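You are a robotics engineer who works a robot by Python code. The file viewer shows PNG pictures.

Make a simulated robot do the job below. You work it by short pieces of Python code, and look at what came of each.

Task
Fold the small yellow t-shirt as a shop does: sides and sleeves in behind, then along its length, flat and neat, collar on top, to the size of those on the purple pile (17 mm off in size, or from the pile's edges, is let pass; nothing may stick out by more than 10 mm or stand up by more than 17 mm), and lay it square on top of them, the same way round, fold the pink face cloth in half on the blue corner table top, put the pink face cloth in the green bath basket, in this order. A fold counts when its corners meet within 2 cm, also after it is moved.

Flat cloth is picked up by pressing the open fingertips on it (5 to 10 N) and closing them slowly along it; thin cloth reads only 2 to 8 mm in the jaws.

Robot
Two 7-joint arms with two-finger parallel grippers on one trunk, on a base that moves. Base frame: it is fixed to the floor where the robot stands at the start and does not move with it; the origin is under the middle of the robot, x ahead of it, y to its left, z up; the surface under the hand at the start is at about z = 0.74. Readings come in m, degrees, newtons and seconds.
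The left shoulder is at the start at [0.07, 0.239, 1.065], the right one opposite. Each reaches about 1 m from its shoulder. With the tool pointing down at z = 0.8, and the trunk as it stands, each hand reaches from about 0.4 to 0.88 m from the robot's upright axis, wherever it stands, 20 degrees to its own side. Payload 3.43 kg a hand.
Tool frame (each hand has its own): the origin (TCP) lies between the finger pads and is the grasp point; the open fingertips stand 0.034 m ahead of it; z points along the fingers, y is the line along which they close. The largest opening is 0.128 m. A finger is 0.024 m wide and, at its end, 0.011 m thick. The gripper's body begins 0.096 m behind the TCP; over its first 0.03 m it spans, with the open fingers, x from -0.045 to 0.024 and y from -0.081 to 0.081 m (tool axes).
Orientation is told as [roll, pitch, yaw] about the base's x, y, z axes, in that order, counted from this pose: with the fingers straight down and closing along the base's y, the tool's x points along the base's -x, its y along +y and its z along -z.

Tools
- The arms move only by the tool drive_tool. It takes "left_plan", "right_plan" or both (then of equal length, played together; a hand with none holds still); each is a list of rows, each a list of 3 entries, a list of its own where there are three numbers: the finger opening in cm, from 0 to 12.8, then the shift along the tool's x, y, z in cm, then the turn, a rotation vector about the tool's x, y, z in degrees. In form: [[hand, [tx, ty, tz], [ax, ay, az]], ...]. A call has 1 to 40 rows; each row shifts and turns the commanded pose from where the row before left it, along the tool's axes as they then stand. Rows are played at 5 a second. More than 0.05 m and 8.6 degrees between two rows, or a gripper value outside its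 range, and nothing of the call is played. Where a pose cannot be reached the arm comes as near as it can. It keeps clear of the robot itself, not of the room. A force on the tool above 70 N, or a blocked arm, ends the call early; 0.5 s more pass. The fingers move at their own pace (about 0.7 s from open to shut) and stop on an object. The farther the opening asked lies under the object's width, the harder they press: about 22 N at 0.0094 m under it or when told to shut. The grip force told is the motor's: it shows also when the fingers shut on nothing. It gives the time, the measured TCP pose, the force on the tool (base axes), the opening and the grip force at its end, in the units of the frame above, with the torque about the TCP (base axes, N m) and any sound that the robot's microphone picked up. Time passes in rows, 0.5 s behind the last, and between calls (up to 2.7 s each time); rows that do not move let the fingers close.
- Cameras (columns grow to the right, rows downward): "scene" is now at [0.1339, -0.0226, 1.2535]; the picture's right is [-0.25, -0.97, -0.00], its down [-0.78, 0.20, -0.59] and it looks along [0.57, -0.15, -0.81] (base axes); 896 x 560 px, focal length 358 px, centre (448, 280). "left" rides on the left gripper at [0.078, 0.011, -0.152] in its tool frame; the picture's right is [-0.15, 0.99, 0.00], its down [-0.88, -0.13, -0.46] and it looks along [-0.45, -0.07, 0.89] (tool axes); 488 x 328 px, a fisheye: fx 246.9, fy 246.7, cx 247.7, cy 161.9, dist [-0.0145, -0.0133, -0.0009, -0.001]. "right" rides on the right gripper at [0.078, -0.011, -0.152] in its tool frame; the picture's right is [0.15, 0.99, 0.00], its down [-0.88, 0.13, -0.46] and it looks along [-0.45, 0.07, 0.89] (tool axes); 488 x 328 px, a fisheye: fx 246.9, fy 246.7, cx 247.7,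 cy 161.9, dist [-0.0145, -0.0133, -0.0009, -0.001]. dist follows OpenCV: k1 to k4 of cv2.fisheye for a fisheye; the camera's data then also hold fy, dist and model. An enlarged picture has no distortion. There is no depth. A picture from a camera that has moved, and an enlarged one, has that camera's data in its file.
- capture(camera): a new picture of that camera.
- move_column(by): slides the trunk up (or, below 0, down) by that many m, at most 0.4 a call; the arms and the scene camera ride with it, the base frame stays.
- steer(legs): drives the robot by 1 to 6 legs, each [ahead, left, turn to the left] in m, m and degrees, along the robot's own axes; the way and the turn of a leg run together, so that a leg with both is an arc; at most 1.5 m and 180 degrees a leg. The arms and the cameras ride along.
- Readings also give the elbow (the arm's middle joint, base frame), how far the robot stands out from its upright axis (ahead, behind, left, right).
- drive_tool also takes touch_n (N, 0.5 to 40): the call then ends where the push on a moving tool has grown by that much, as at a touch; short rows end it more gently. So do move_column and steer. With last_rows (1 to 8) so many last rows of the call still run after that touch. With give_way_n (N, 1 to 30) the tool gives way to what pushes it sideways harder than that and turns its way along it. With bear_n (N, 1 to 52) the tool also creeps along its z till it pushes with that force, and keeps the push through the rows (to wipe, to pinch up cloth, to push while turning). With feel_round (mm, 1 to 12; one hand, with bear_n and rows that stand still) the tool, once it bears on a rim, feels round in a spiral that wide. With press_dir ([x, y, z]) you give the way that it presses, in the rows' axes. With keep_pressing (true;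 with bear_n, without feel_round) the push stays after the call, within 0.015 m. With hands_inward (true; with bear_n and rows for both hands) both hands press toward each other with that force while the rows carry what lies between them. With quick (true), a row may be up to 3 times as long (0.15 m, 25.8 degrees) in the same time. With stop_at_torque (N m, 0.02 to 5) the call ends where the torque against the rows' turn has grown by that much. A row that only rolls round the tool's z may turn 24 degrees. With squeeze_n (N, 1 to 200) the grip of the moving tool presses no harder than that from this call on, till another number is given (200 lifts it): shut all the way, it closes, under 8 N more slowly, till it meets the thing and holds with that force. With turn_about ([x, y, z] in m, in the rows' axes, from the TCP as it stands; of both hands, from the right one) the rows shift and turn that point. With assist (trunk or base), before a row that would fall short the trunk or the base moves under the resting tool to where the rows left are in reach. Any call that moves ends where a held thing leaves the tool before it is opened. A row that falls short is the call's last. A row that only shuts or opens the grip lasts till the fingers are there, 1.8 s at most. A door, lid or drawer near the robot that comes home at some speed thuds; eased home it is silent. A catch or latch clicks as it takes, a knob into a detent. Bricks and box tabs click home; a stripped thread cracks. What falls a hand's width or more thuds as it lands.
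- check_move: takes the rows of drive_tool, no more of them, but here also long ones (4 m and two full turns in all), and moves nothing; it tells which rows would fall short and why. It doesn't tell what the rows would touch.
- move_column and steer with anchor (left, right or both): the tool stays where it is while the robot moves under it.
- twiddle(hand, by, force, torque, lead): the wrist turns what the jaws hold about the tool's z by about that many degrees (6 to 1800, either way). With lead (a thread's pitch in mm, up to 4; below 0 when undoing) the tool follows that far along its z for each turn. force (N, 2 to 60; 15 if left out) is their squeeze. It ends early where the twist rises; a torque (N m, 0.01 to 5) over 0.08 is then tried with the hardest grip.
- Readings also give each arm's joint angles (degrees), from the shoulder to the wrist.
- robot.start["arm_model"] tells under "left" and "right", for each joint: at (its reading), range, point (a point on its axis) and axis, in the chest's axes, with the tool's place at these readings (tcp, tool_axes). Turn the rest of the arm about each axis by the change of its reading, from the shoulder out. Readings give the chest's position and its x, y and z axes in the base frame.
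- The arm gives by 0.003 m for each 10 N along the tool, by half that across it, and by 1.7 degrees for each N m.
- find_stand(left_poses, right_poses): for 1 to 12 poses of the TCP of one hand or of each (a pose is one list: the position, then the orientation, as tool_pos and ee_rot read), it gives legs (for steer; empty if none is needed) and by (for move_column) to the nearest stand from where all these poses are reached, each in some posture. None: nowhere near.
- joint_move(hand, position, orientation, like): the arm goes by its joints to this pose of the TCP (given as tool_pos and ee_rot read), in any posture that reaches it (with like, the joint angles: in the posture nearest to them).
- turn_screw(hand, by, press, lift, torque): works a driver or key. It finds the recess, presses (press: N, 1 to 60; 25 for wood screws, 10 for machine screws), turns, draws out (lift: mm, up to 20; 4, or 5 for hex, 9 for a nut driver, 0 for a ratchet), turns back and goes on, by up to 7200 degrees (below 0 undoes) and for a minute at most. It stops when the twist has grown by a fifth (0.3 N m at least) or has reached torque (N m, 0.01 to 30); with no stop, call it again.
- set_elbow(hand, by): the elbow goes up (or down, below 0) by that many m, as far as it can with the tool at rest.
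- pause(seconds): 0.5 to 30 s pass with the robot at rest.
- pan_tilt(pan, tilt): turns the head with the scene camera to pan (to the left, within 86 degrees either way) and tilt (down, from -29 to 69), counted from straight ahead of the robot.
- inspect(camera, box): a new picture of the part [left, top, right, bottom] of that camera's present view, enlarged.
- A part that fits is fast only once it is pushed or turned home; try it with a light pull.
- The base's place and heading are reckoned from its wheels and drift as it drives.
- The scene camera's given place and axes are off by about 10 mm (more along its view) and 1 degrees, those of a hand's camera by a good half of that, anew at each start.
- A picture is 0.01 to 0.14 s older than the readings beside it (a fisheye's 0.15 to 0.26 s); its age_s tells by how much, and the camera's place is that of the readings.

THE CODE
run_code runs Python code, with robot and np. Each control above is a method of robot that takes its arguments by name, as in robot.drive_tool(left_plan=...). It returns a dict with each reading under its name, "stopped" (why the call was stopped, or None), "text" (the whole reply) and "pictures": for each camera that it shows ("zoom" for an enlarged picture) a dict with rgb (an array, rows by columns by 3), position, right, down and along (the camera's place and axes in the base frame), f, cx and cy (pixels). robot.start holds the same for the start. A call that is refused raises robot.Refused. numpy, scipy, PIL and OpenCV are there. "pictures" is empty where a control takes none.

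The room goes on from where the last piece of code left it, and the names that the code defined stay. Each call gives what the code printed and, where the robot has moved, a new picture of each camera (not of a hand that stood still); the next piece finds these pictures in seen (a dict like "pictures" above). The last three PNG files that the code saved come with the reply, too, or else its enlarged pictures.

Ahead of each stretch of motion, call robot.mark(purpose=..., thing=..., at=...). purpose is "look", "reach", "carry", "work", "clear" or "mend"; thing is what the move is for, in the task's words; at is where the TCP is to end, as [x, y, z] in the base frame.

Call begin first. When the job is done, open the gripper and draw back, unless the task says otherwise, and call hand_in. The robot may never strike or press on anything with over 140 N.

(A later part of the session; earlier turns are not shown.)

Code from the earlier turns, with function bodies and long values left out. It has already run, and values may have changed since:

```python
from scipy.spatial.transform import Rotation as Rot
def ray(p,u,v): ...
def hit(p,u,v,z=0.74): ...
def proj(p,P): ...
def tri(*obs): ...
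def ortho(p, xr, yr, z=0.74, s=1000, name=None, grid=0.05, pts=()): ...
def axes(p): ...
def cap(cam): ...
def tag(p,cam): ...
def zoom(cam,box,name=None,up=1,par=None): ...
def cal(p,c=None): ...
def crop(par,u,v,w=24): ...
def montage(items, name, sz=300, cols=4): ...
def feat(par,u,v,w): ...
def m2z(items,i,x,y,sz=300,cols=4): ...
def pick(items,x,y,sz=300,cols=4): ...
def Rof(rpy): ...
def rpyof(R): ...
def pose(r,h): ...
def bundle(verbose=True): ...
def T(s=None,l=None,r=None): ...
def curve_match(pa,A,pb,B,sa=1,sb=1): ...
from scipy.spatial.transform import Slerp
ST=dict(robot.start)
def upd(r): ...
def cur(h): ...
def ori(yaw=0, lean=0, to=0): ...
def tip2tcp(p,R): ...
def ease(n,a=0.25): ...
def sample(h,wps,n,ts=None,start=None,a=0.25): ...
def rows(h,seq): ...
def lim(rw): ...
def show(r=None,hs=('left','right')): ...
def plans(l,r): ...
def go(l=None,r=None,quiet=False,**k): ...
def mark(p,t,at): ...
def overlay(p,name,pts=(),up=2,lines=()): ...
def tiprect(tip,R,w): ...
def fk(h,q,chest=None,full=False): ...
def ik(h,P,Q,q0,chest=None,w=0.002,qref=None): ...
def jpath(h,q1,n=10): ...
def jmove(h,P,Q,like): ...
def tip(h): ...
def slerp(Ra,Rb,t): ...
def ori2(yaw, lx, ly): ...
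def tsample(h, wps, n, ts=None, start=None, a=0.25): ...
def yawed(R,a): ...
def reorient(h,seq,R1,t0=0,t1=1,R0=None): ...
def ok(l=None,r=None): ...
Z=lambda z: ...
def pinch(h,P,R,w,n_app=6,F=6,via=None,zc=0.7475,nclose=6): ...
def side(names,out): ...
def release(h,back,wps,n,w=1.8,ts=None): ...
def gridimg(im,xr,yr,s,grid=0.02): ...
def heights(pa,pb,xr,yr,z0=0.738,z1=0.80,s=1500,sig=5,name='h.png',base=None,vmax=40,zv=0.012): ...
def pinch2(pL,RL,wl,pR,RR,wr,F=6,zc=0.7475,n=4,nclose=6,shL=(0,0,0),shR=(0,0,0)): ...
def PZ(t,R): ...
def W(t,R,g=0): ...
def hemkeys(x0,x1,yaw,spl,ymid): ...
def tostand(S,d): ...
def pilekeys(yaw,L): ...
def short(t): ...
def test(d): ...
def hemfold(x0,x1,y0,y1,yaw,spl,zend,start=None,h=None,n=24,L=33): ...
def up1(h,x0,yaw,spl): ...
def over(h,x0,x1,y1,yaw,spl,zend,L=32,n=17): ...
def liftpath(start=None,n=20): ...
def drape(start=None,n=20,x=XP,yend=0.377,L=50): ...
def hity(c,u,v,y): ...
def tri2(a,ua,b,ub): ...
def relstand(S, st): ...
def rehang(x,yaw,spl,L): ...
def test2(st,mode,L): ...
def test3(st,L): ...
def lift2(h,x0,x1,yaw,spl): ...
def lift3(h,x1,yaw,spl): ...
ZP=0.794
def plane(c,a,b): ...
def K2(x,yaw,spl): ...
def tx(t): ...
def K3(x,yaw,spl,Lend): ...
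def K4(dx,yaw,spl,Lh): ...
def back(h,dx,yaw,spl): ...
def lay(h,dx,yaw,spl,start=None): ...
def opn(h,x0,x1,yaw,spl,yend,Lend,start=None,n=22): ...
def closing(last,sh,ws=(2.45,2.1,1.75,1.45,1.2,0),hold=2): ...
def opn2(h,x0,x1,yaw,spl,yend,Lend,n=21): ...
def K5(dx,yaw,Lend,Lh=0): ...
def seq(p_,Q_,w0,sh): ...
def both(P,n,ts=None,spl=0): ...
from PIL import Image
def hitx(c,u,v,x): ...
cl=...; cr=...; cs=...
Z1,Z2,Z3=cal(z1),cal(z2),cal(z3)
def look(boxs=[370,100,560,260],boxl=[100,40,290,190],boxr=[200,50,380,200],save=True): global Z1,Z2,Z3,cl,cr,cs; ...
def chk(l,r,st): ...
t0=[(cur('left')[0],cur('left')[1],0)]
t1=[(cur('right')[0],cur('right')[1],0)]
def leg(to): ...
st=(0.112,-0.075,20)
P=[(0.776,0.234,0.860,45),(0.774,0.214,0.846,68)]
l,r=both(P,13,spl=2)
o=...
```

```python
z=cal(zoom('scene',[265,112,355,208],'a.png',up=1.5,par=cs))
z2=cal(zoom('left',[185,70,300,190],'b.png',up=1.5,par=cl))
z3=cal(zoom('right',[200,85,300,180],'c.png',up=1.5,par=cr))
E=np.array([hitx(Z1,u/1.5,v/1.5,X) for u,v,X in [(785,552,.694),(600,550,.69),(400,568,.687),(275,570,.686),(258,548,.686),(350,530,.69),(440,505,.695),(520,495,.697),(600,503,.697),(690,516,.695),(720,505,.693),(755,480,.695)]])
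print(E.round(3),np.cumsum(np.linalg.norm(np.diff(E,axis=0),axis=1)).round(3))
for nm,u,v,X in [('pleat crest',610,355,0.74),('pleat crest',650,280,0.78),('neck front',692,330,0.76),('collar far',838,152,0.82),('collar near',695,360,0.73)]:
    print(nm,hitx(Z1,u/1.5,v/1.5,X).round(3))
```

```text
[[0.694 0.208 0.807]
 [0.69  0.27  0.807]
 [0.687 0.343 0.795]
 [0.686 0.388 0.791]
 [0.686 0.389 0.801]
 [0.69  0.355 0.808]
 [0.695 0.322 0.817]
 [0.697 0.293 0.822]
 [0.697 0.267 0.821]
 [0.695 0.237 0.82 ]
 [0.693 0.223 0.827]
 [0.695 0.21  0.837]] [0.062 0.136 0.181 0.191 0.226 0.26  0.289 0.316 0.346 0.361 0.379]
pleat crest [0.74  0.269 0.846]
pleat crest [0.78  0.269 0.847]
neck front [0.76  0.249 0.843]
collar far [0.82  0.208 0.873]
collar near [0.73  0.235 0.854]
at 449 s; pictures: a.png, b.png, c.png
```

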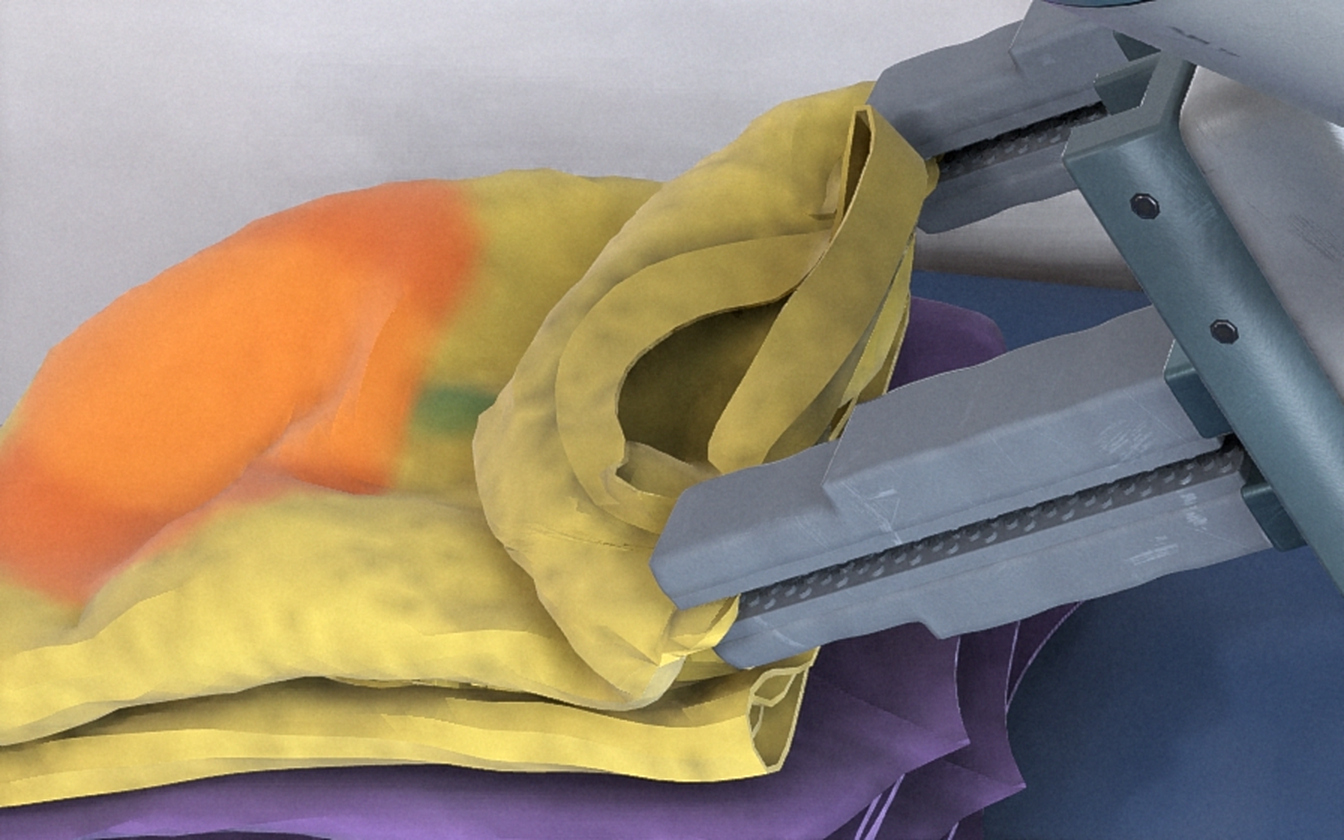

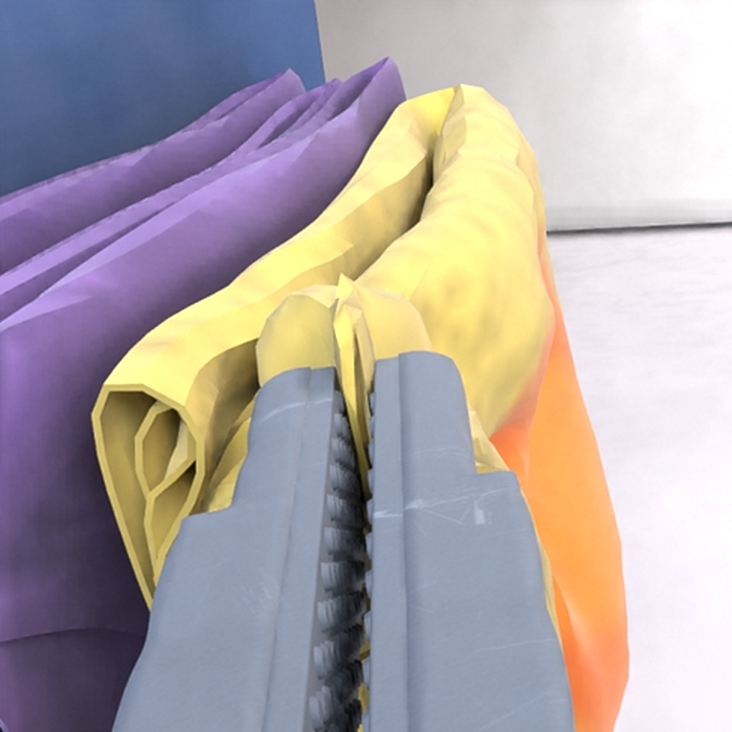

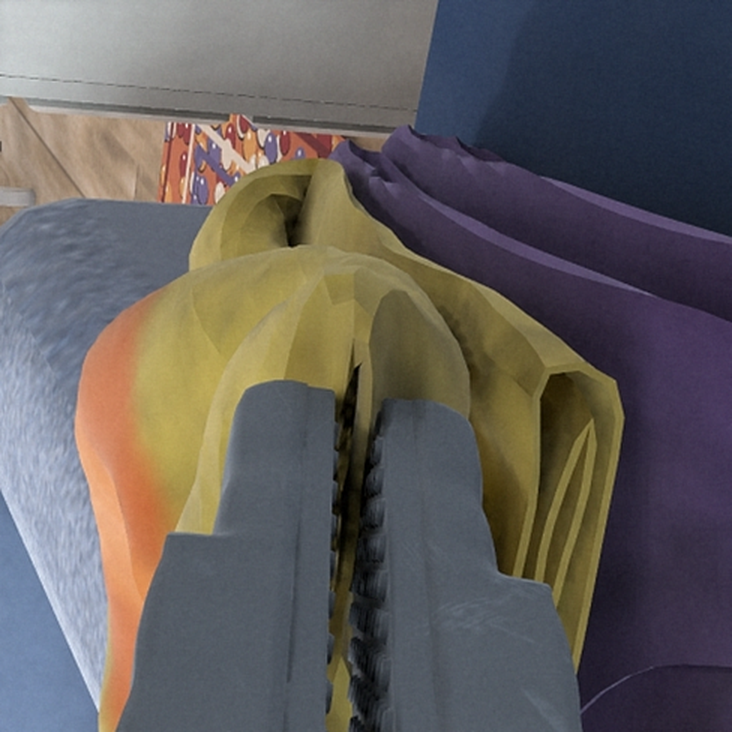

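```python
def rel2(h,x,R1):
    p,R=cur(h);t=tip(h)
    s=[(p+[0,-0.001,-0.002],R,1.0),(p+[0,-0.002,-0.004],R,1.9),(p+[0,-0.004,-0.004],R,1.9)]
    return s+tsample(h,[(t+np.array([0,-0.035,0.0]),R,1.9),([x,0.155,0.875],Rot.from_matrix(R1).as_matrix()@np.eye(3) if False else Slerp([0,1],Rot.from_matrix([R,R1]))(0.45).as_matrix(),1.9),([x,0.165,0.925],R1,1.9)],14,ts=[0.3,0.62,1.0],start=s[-1])
l=rel2('left',0.708,ori2(0,0,28));r=rel2('right',0.838,ori2(-180,2,28))
if ok(l,r):
    mark('clear','small yellow t-shirt',l[-1][0])
    o=go(l,r)
    look(boxs=[205,95,395,255],boxl=[170,20,440,230],boxr=[50,20,320,230])
```

```text
{'left_plan': (np.float64(1.4), np.float64(5.06)), 'right_plan': (np.float64(1.4), np.float64(5.06))} every row is in reach
left [0.7078, 0.149, 0.9553] [28.1, 0.1, -0.1] w 0.0187 g 0.0 F [0.5, -0.2, 0.1] q [112.8, 0.7, -108.2, 80.4, -80.7, 100.3, -126.5]
right [0.8359, 0.15, 0.9545] [-27.9, 1.7, 179.2] w 0.0192 g 0.0 F [1.6, 1.0, 0.0] q [109.3, 21.2, -109.7, 73.9, -59.6, 56.9, 65.1]
t 453.0 chest [0.1167, -0.0734, 1.0677]
at 453 s; pictures: scene, right, left, a.png, b.png, c.png
```

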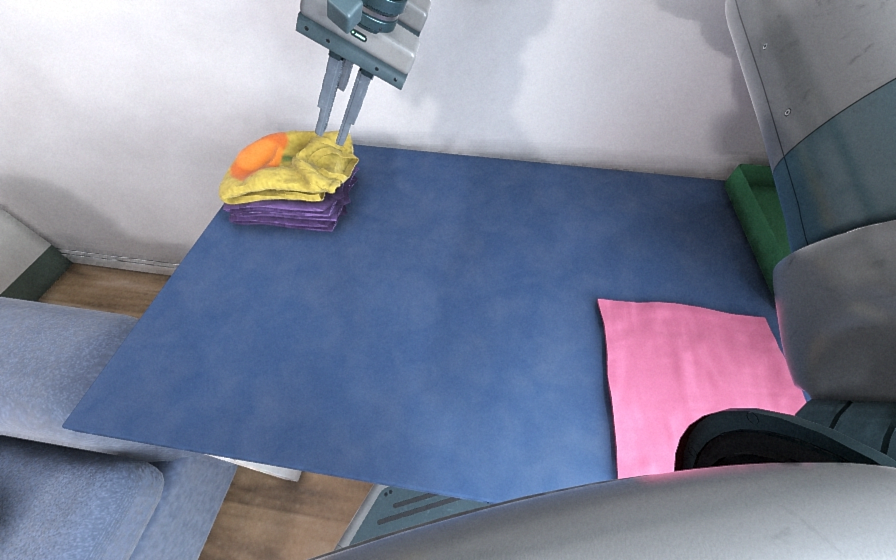

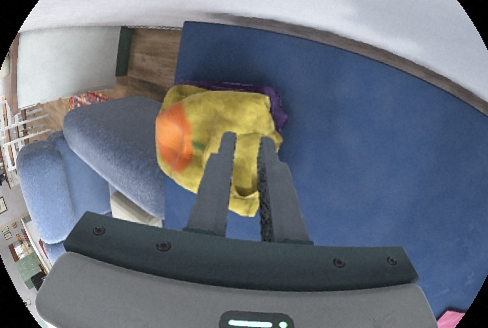

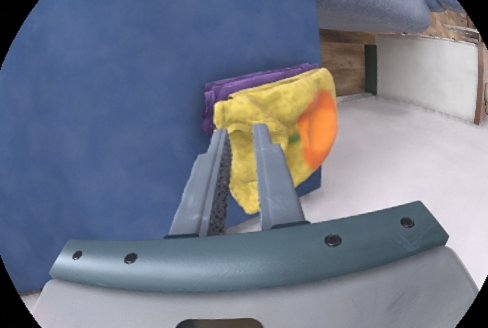

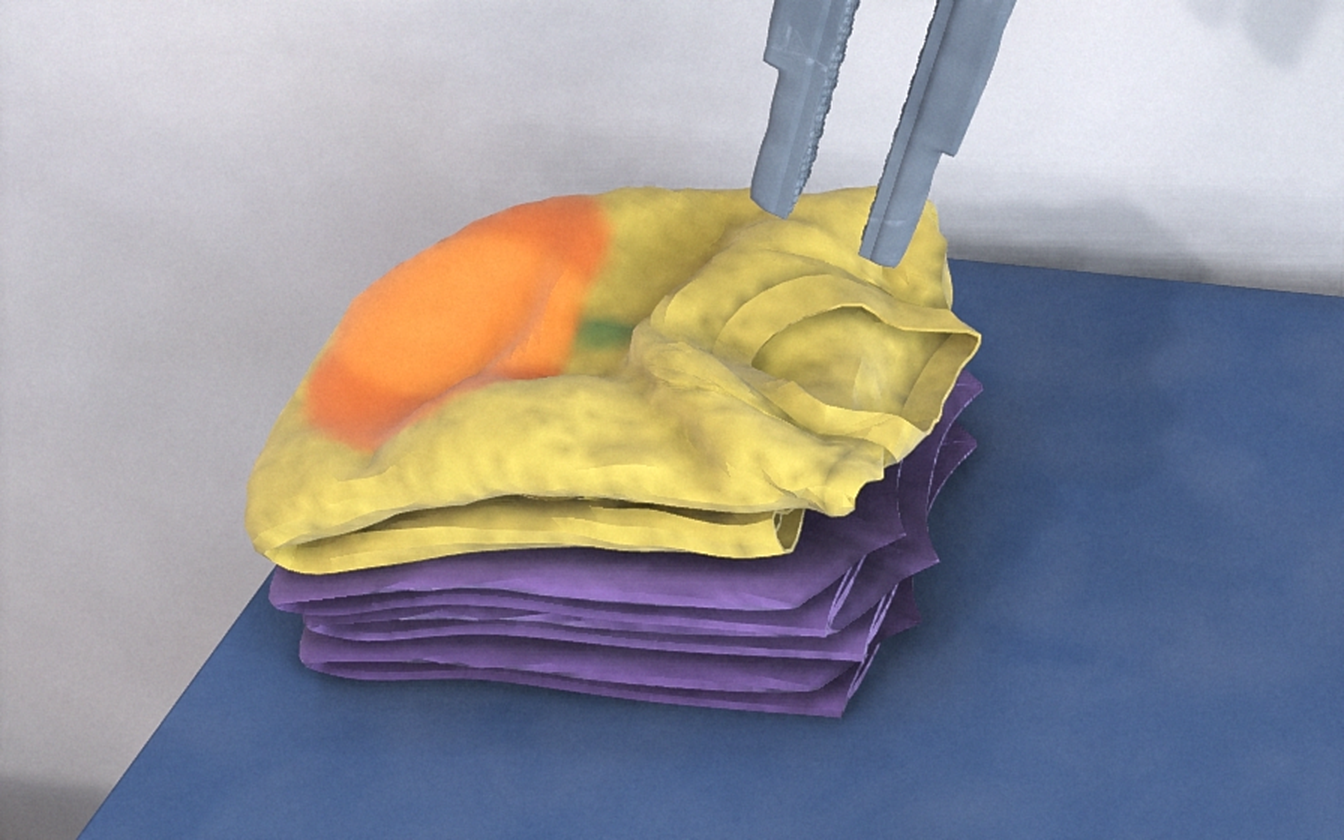

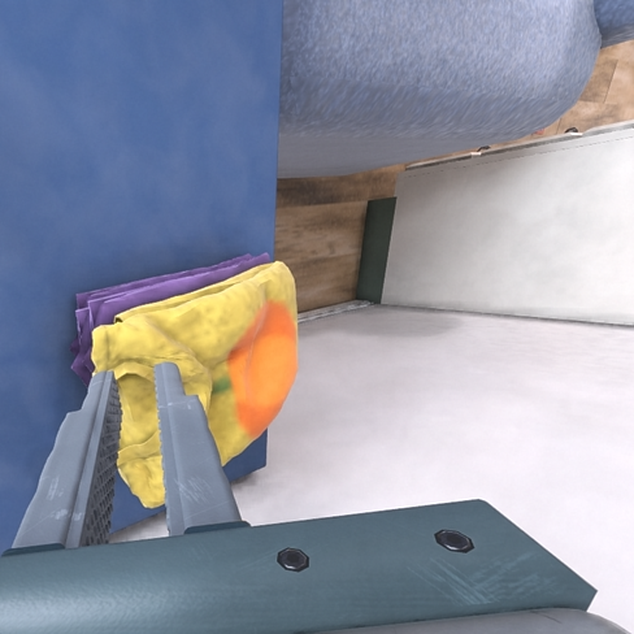

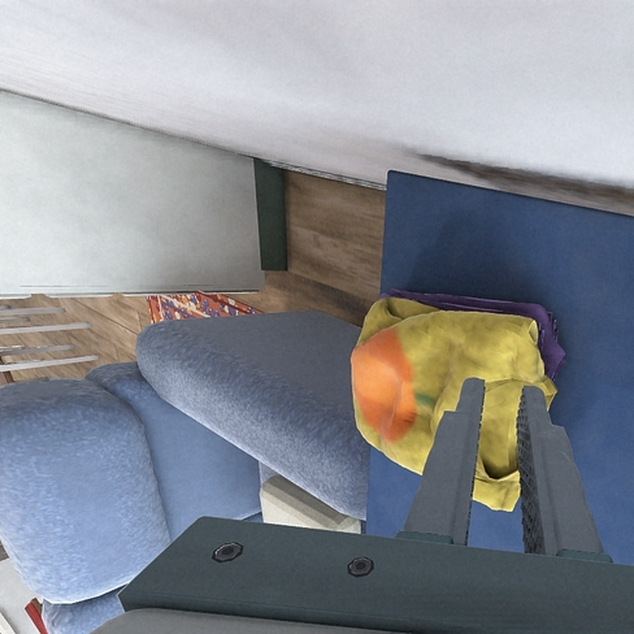

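```python
Z2=cal(zoom('left',[185,95,350,225],par=cl));Z3=cal(zoom('right',[145,70,300,225],par=cr))
H,cf=heights(Z1,Z2,(0.66,0.90),(0.15,0.44),0.77,0.88,name='a.png',base=ZP,vmax=70,zv=0.025)
H2,cf2=heights(Z1,Z3,(0.66,0.90),(0.15,0.44),0.77,0.88,name='b.png',base=ZP,vmax=70,zv=0.025)
M=Image.new('RGB',(1900,950));M.paste(Image.fromarray(Z2['rgb']).resize((950,950),Image.LANCZOS),(0,0));M.paste(Image.fromarray(Z3['rgb']).resize((950,950),Image.LANCZOS),(950,0));M.save('c.png');print(Z2['rgb'].shape,Z3['rgb'].shape)
```

```text
(488, 488, 3) (488, 488, 3)
at 453 s; pictures: a.png, b.png, c.png
```

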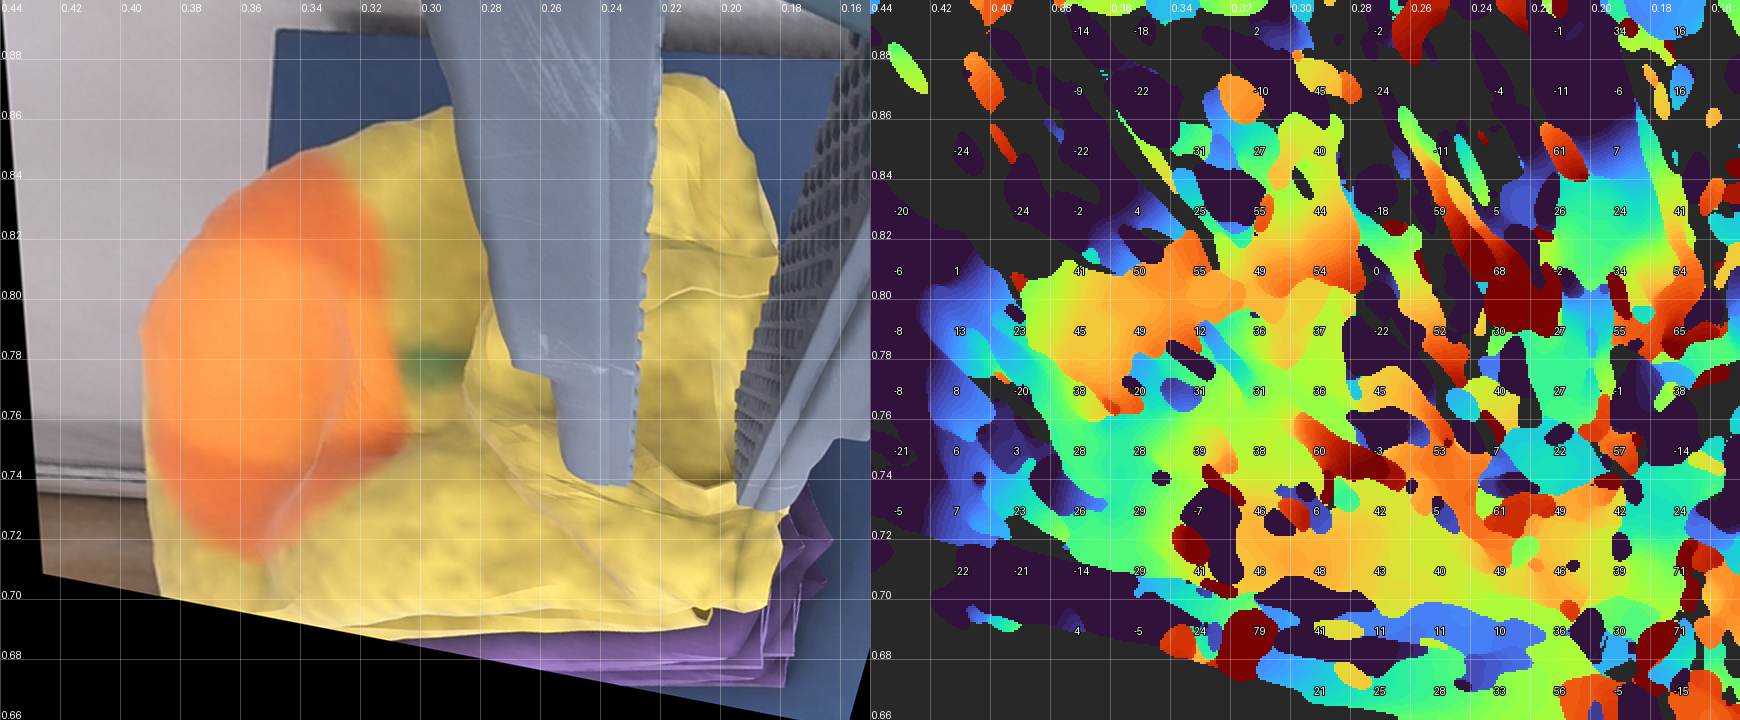

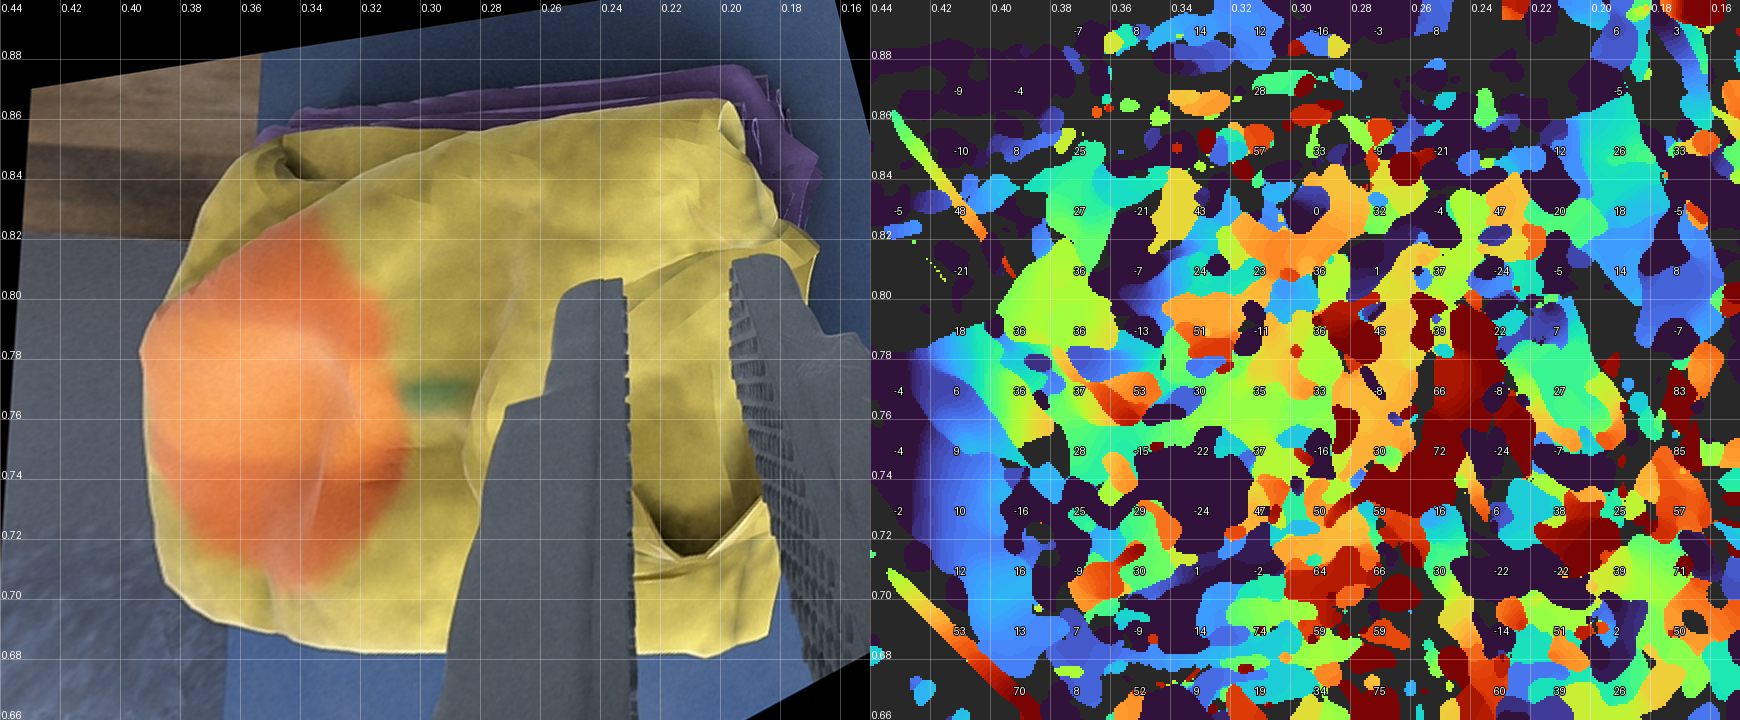

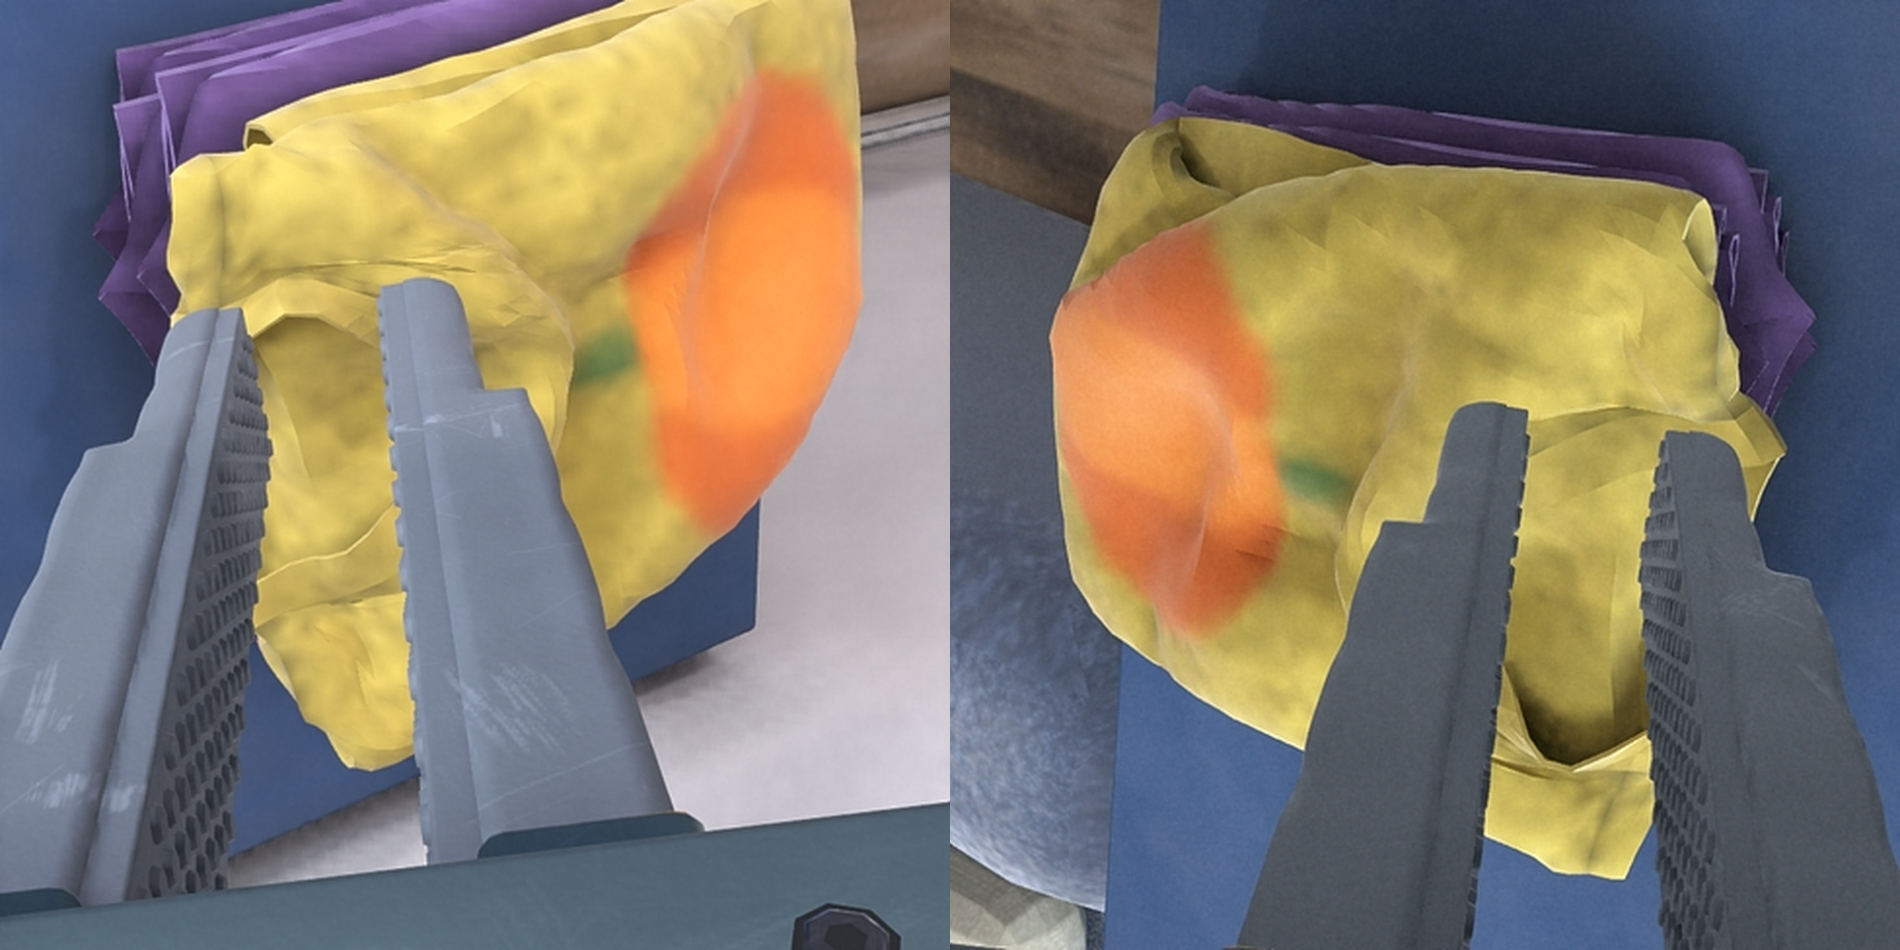

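```python
k=488/950
def T(a=None,b=None,c=None):
    ob=[]
    if a: ob.append((Z1,a[0]/1.5,a[1]/1.5))
    if b: ob.append((Z2,b[0]*k,b[1]*k))
    if c: ob.append((Z3,(c[0]-950)*k,c[1]*k))
    X,e=tri(*ob);return X.round(4),e
print('far collar tip',T((981,337),None,(1786,452)))
print('near shoulder',T((852,512),(174,172),(1622,878)))
print('hem near',T((788,552),(248,124)))
print('purple low corner',T((841,716),(117,50)))
print('purple top hem corner',T((826,636),(157,73)))
print('purple far tip top',T((982,388),None,(1785,395)),T((982,388),None,(1814,318)))
print('purple near tip top',T((903,535),(139,277)))
print('far shoulder',T((932,203),(355,770),(1708,200)))
z=cal(zoom('scene',[275,120,365,205],'a.png',up=1.5,par=cs))
```

```text
far collar tip (array([0.8124, 0.1704, 0.8068]), [0.0, 0.0])
near shoulder (array([0.6952, 0.182 , 0.8266]), [0.001, 0.0011, 0.0006])
hem near (array([0.6947, 0.2088, 0.8066]), [0.0006, 0.0006])
purple low corner (array([0.6806, 0.2032, 0.7424]), [0.0001, 0.0001])
purple top hem corner (array([0.683 , 0.1994, 0.7801]), [0.0002, 0.0002])
purple far tip top (array([0.8179, 0.1792, 0.78  ]), [0.0024, 0.0024]) (array([0.8347, 0.1831, 0.7659]), [0.0003, 0.0003])
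purple near tip top (array([0.7276, 0.182 , 0.7866]), [0.0004, 0.0004])
far shoulder (array([0.8667, 0.197 , 0.824 ]), [0.0014, 0.001, 0.0023])
at 453 s; pictures: a.png
```

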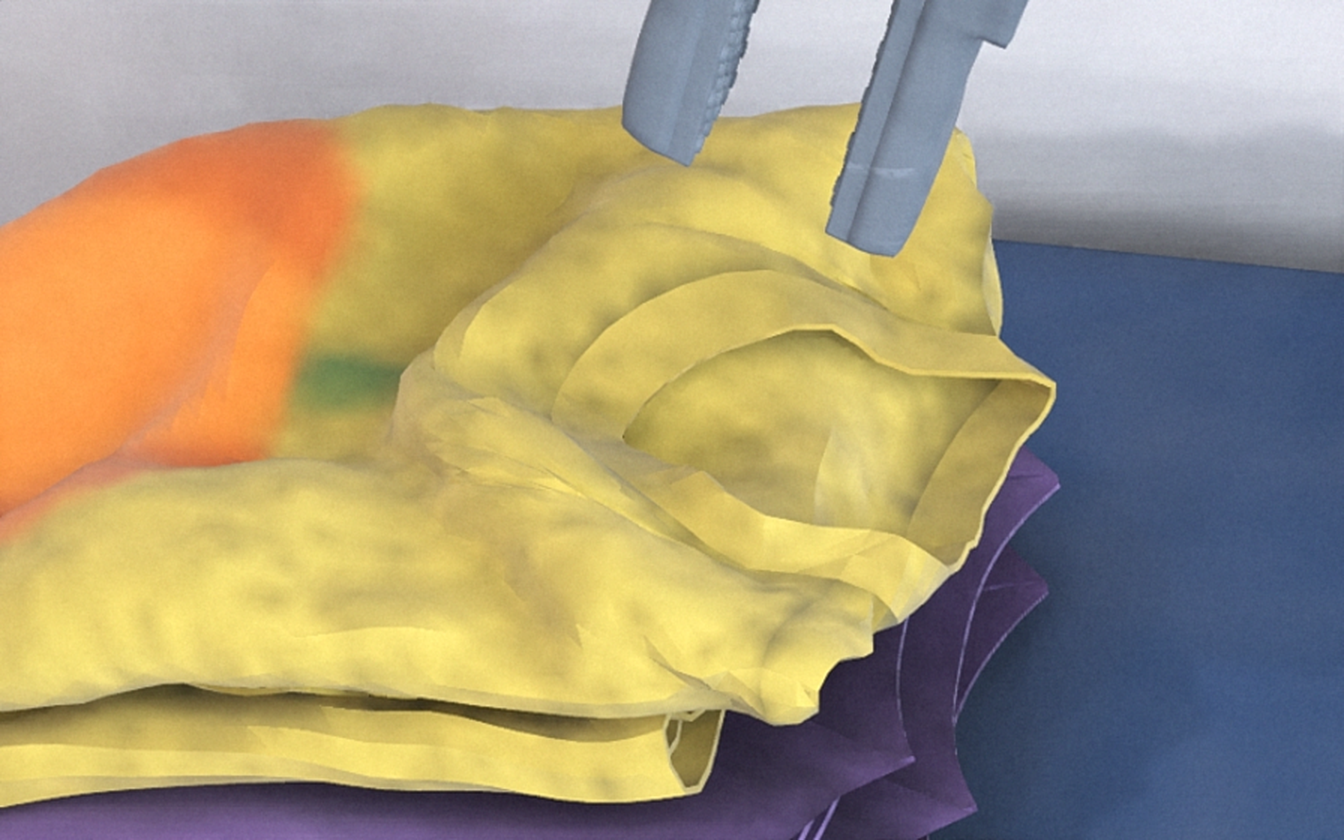

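```python
def pair(Pl,Pr,n,ts=None,sl=None,sr=None,spl=2):
    l=tsample('left',[([x,y,z],ori2(0,0,a),g) for x,y,z,a,g in Pl],n,ts=ts,start=sl)
    r=tsample('right',[([x,y,z],ori2(-180,spl,a),g) for x,y,z,a,g in Pr],n,ts=ts,start=sr)
    return l,r
for A in (72,75,78):
    l,r=pair([(0.709,0.14,0.875,55,3.2),(0.710,0.155,0.835,A,4.0),(0.710,0.203,0.826,A,4.0)],[(0.845,0.15,0.875,55,3.2),(0.848,0.165,0.835,A,4.0),(0.848,0.216,0.828,A,4.0)],16,ts=[0.4,0.75,1]);print(A,ok(l,r))
    l2,r2=pair([(0.706,0.26,0.92,50,0),(0.704,0.35,0.965,27,0)],[(0.848,0.27,0.92,50,0),(0.848,0.36,0.965,27,0)],12,sl=l[-1],sr=r[-1]);print(ok(l+l2,r+r2))
```

```text
{'left_plan': (np.float64(1.39), np.float64(5.13)), 'right_plan': (np.float64(1.44), np.float64(5.17))} left hand would fall short: row 11 (row 11: joint 2, 6 at its end (1 is at the shoulder); short by 0.006 m and 2.0 degrees; another posture of the arm reaches the last pose; with assist the robot looks for a place from which the rows are in reach)
72 False
{'left_plan': (np.float64(2.61), np.float64(5.13)), 'right_plan': (np.float64(2.54), np.float64(5.17))} left hand would fall short: row 11 (row 11: joint 2, 6 at its end (1 is at the shoulder); short by 0.006 m and 2.0 degrees; another posture of the arm reaches the last pose; with assist the robot looks for a place from which the rows are in reach)
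right hand would fall short: row 27, 28 (row 27: the arm is stretched; short by 0.007 m and 1.0 degrees; no clear posture reaches the last pose from here; it does with the base 0.071 m ahead and 0.071 to the left and the trunk moved by 0.3; with assist the robot looks for a place from which the rows are in reach)
False
{'left_plan': (np.float64(1.39), np.float64(5.13)), 'right_plan': (np.float64(1.44), np.float64(5.17))} left hand would fall short: row 11 (row 11: joint 2, 6 at its end (1 is at the shoulder); short by 0.008 m and 4.0 degrees; another posture of the arm reaches the last pose; with assist the robot looks for a place from which the rows are in reach)
75 False
{'left_plan': (np.float64(2.49), np.float64(5.13)), 'right_plan': (np.float64(2.45), np.float64(5.17))} left hand would fall short: row 11 (row 11: joint 2, 6 at its end (1 is at the shoulder); short by 0.008 m and 4.0 degrees; another posture of the arm reaches the last pose; with assist the robot looks for a place from which the rows are in reach)
right hand would fall short: row 27, 28 (row 27: the arm is stretched; short by 0.007 m and 1.0 degrees; no clear posture reaches the last pose from here; it does with the base 0.071 m ahead and 0.071 to the left and the trunk moved by 0.3; with assist the robot looks for a place from which the rows are in reach)
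False
{'left_plan': (np.float64(1.39), np.float64(5.13)), 'right_plan': (np.float64(1.44), np.float64(5.17))} left hand would fall short: row 10, 11 (row 10: joint 2, 6 at its end (1 is at the shoulder); short by 0.008 m and 4.0 degrees; another posture of the arm reaches the last pose; with assist the robot looks for a place from which the rows are in reach)
78 False
{'left_plan': (np.float64(2.59), np.float64(5.19)), 'right_plan': (np.float64(2.61), np.float64(5.19))} left hand would fall short: row 10, 11 (row 10: joint 2, 6 at its end (1 is at the shoulder); short by 0.008 m and 4.0 degrees; another posture of the arm reaches the last pose; with assist the robot looks for a place from which the rows are in reach)
right hand would fall short: row 27, 28 (row 27: the arm is stretched; short by 0.006 m and 1.0 degrees; no clear posture reaches the last pose from here; it does with the base 0.071 m ahead and 0.071 to the left and the trunk moved by 0.3; with assist the robot looks for a place from which the rows are in reach)
False
at 453 s; pictures: scene
```

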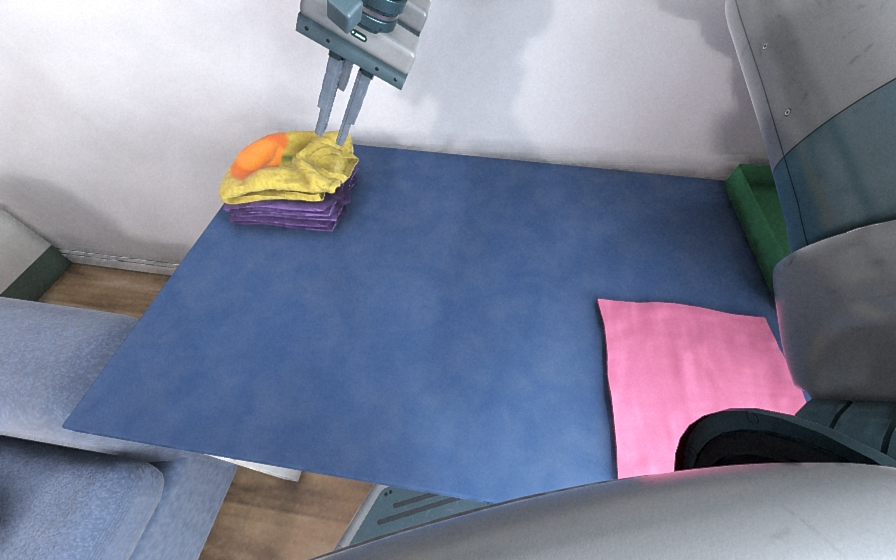

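```python
def pair(Pl,Pr,n,ts=None,sl=None,sr=None,spl=2,spn=8):
    l=tsample('left',[([x,y,z],ori2(0,spn,a),g) for x,y,z,a,g in Pl],n,ts=ts,start=sl)
    r=tsample('right',[([x,y,z],ori2(-180,spl,a),g) for x,y,z,a,g in Pr],n,ts=ts,start=sr)
    return l,r
for A,spn in ((72,8),(72,12),(70,4),(68,0),(75,14)):
    l,r=pair([(0.706,0.145,0.875,52,3.2),(0.707,0.16,0.835,A,4.0),(0.711,0.203,0.826,A,4.0)],[(0.845,0.15,0.875,52,3.2),(0.848,0.168,0.835,A,4.0),(0.848,0.216,0.828,A,4.0)],16,ts=[0.4,0.75,1],spn=spn)
    l2,r2=pair([(0.706,0.26,0.92,52,0),(0.704,0.34,0.962,33,0)],[(0.848,0.27,0.92,52,0),(0.848,0.35,0.96,33,0)],12,sl=l[-1],sr=r[-1],spn=spn);print(A,spn,tx(robot.check_move(**plans(l+l2,r+r2))['text']))
```

```text
72 8 every row is in reach
72 12 every row is in reach
70 4 every row is in reach
68 0 every row is in reach
75 14 every row is in reach
at 453 s; pictures: scene
```

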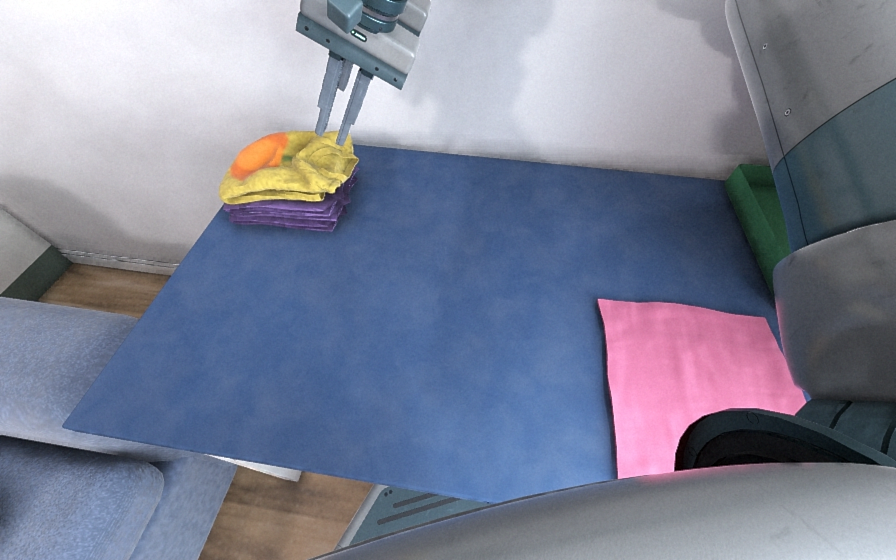

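```python
l,r=pair([(0.705,0.142,0.88,52,3.4),(0.705,0.158,0.839,72,4.2)],[(0.844,0.148,0.88,52,3.4),(0.847,0.162,0.839,72,4.2)],12,ts=[0.55,1])
if ok(l,r):
    mark('mend','small yellow t-shirt',l[-1][0])
    o=go(l,r)
    look(boxs=[265,115,405,225],boxl=[150,60,330,220],boxr=[160,60,340,220])
```

```text
{'left_plan': (np.float64(1.22), np.float64(4.66)), 'right_plan': (np.float64(1.17), np.float64(4.52))} every row is in reach
left [0.7008, 0.1258, 0.8496] [72.0, -2.4, -7.3] w 0.0408 g 0.1 F [2.4, 0.7, 1.3] q [103.7, -23.4, -133.9, 76.0, -95.5, 111.6, -115.4]
right [0.8464, 0.1287, 0.8494] [-72.2, 0.8, 177.8] w 0.0413 g 0.1 F [3.5, 2.0, 2.1] q [70.9, 37.9, -80.2, 83.3, -48.1, 26.6, 27.8]
t 455.9 chest [0.1168, -0.0749, 1.0674]
at 456 s; pictures: scene, right, left, a.png, b.png, c.png
```

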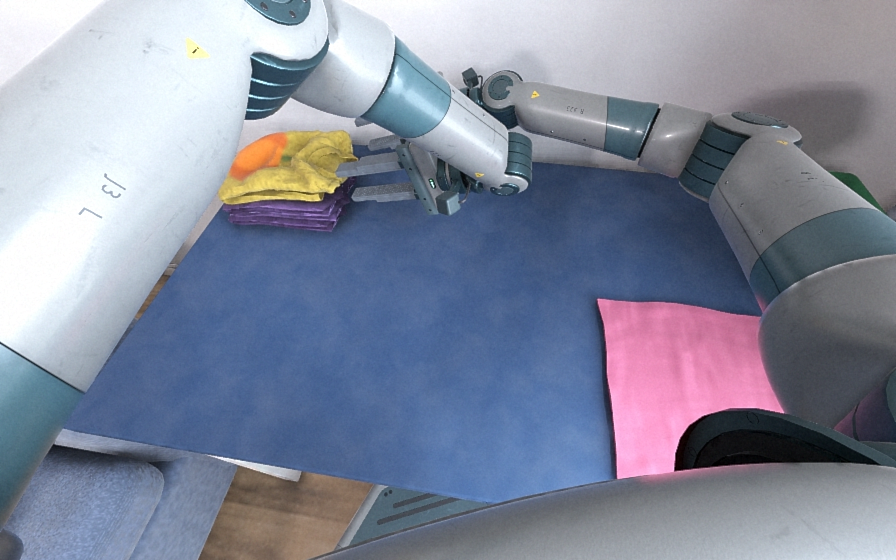

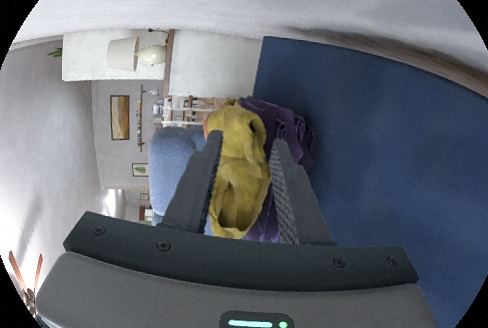

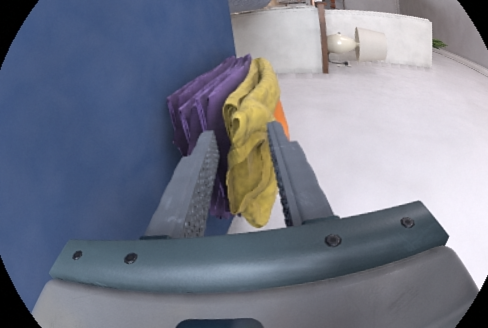

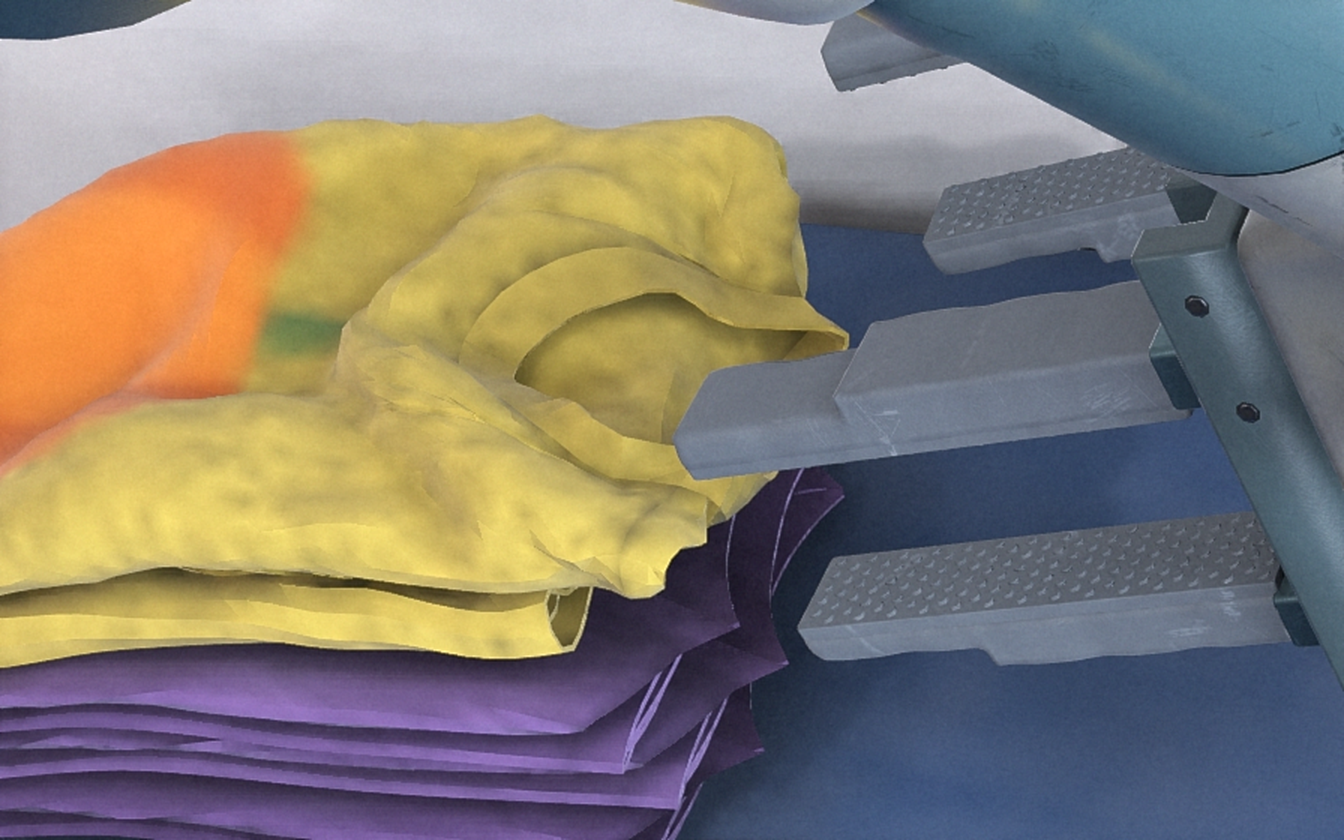

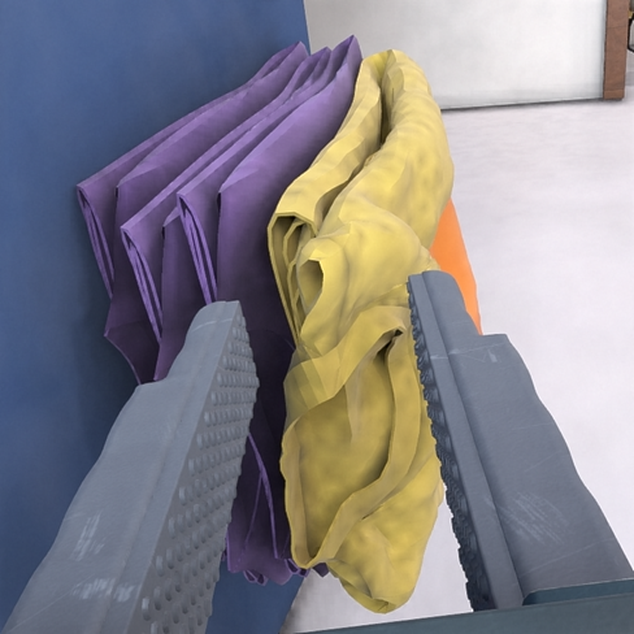

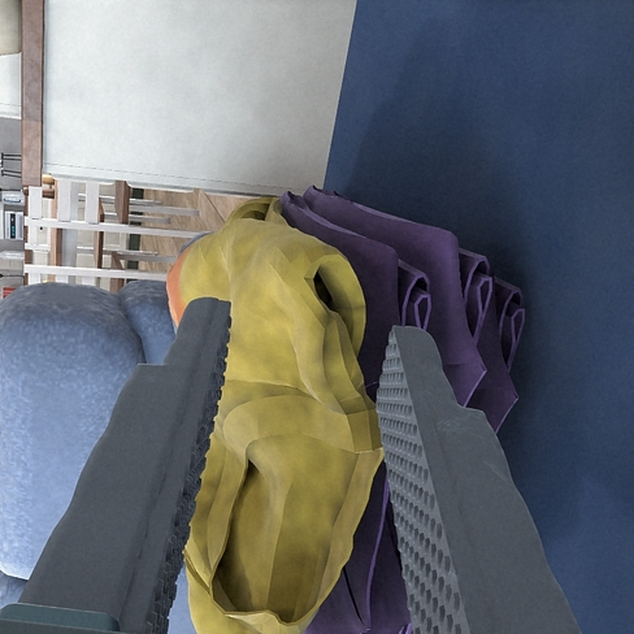

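```python
def hity(c,u,v,y):
    o_,d=ray(c,u,v);return (o_+d*(y-o_[1])/d[1]).round(4)
print('right cam',Z3['position'].round(3))
for nm,u,v in [('loop bottom',366,310),('loop bottom2',358,270),('loop bottom3',360,355),('loop outer',335,248),('loop top',305,275),('inner',362,400),('tip',380,450)]:
    print(nm,hity(Z3,u/1.3,v/1.3,0.19),hity(Z3,u/1.3,v/1.3,0.203))
for nm,u,v in [('purple sh corner',395,250),('purple sh',397,320),('top of yellow',215,260),('top',190,250)]:
    print(nm,hity(Z3,u/1.3,v/1.3,0.208),hity(Z3,u/1.3,v/1.3,0.23))
print('left')
for nm,u,v,y in [('sh loop bottom',298,280,0.182),('sh loop bottom2',303,340,0.178),('sh top',325,260,0.182),('hem bottom',268,240,0.209),('hem bottom2',285,330,0.209),('purple sh',220,190,0.207),('purple sh2',217,290,0.19),('y top',410,235,0.22)]:
    print(nm,hity(Z2,u/1.3,v/1.3,y))
z3=cal(zoom('right',[225,100,285,175],'a.png',up=1.6,par=cr))
```

```text
right cam [ 0.924 -0.019  0.909]
loop bottom [0.8517 0.19   0.8103] [0.8472 0.203  0.8041]
loop bottom2 [0.8642 0.19   0.8154] [0.8605 0.203  0.8096]
loop bottom3 [0.8365 0.19   0.8094] [0.8311 0.203  0.8032]
loop outer [0.8704 0.19   0.824 ] [0.8671 0.203  0.8187]
loop top [0.8617 0.19   0.8319] [0.8578 0.203  0.8272]
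inner [0.8206 0.19   0.8055] [0.8142 0.203  0.7991]
tip [0.8014 0.19   0.795 ] [0.7938 0.203  0.788 ]
purple sh corner [0.8666 0.208  0.7956] [0.8611 0.23   0.7846]
purple sh [0.8424 0.208  0.7895] [0.8345 0.23   0.778 ]
top of yellow [0.8594 0.208  0.8551] [0.8532 0.23   0.8498]
top [0.862 0.208 0.863] [0.856  0.23   0.8585]
left
sh loop bottom [0.703  0.182  0.8227]
sh loop bottom2 [0.7203 0.178  0.8223]
sh top [0.6969 0.182  0.8319]
hem bottom [0.7027 0.209  0.803 ]
hem bottom2 [0.7358 0.209  0.8019]
purple sh [0.6851 0.207  0.7917]
purple sh2 [0.7104 0.19   0.7916]
y top [0.707  0.22   0.8462]
at 456 s; pictures: a.png
```

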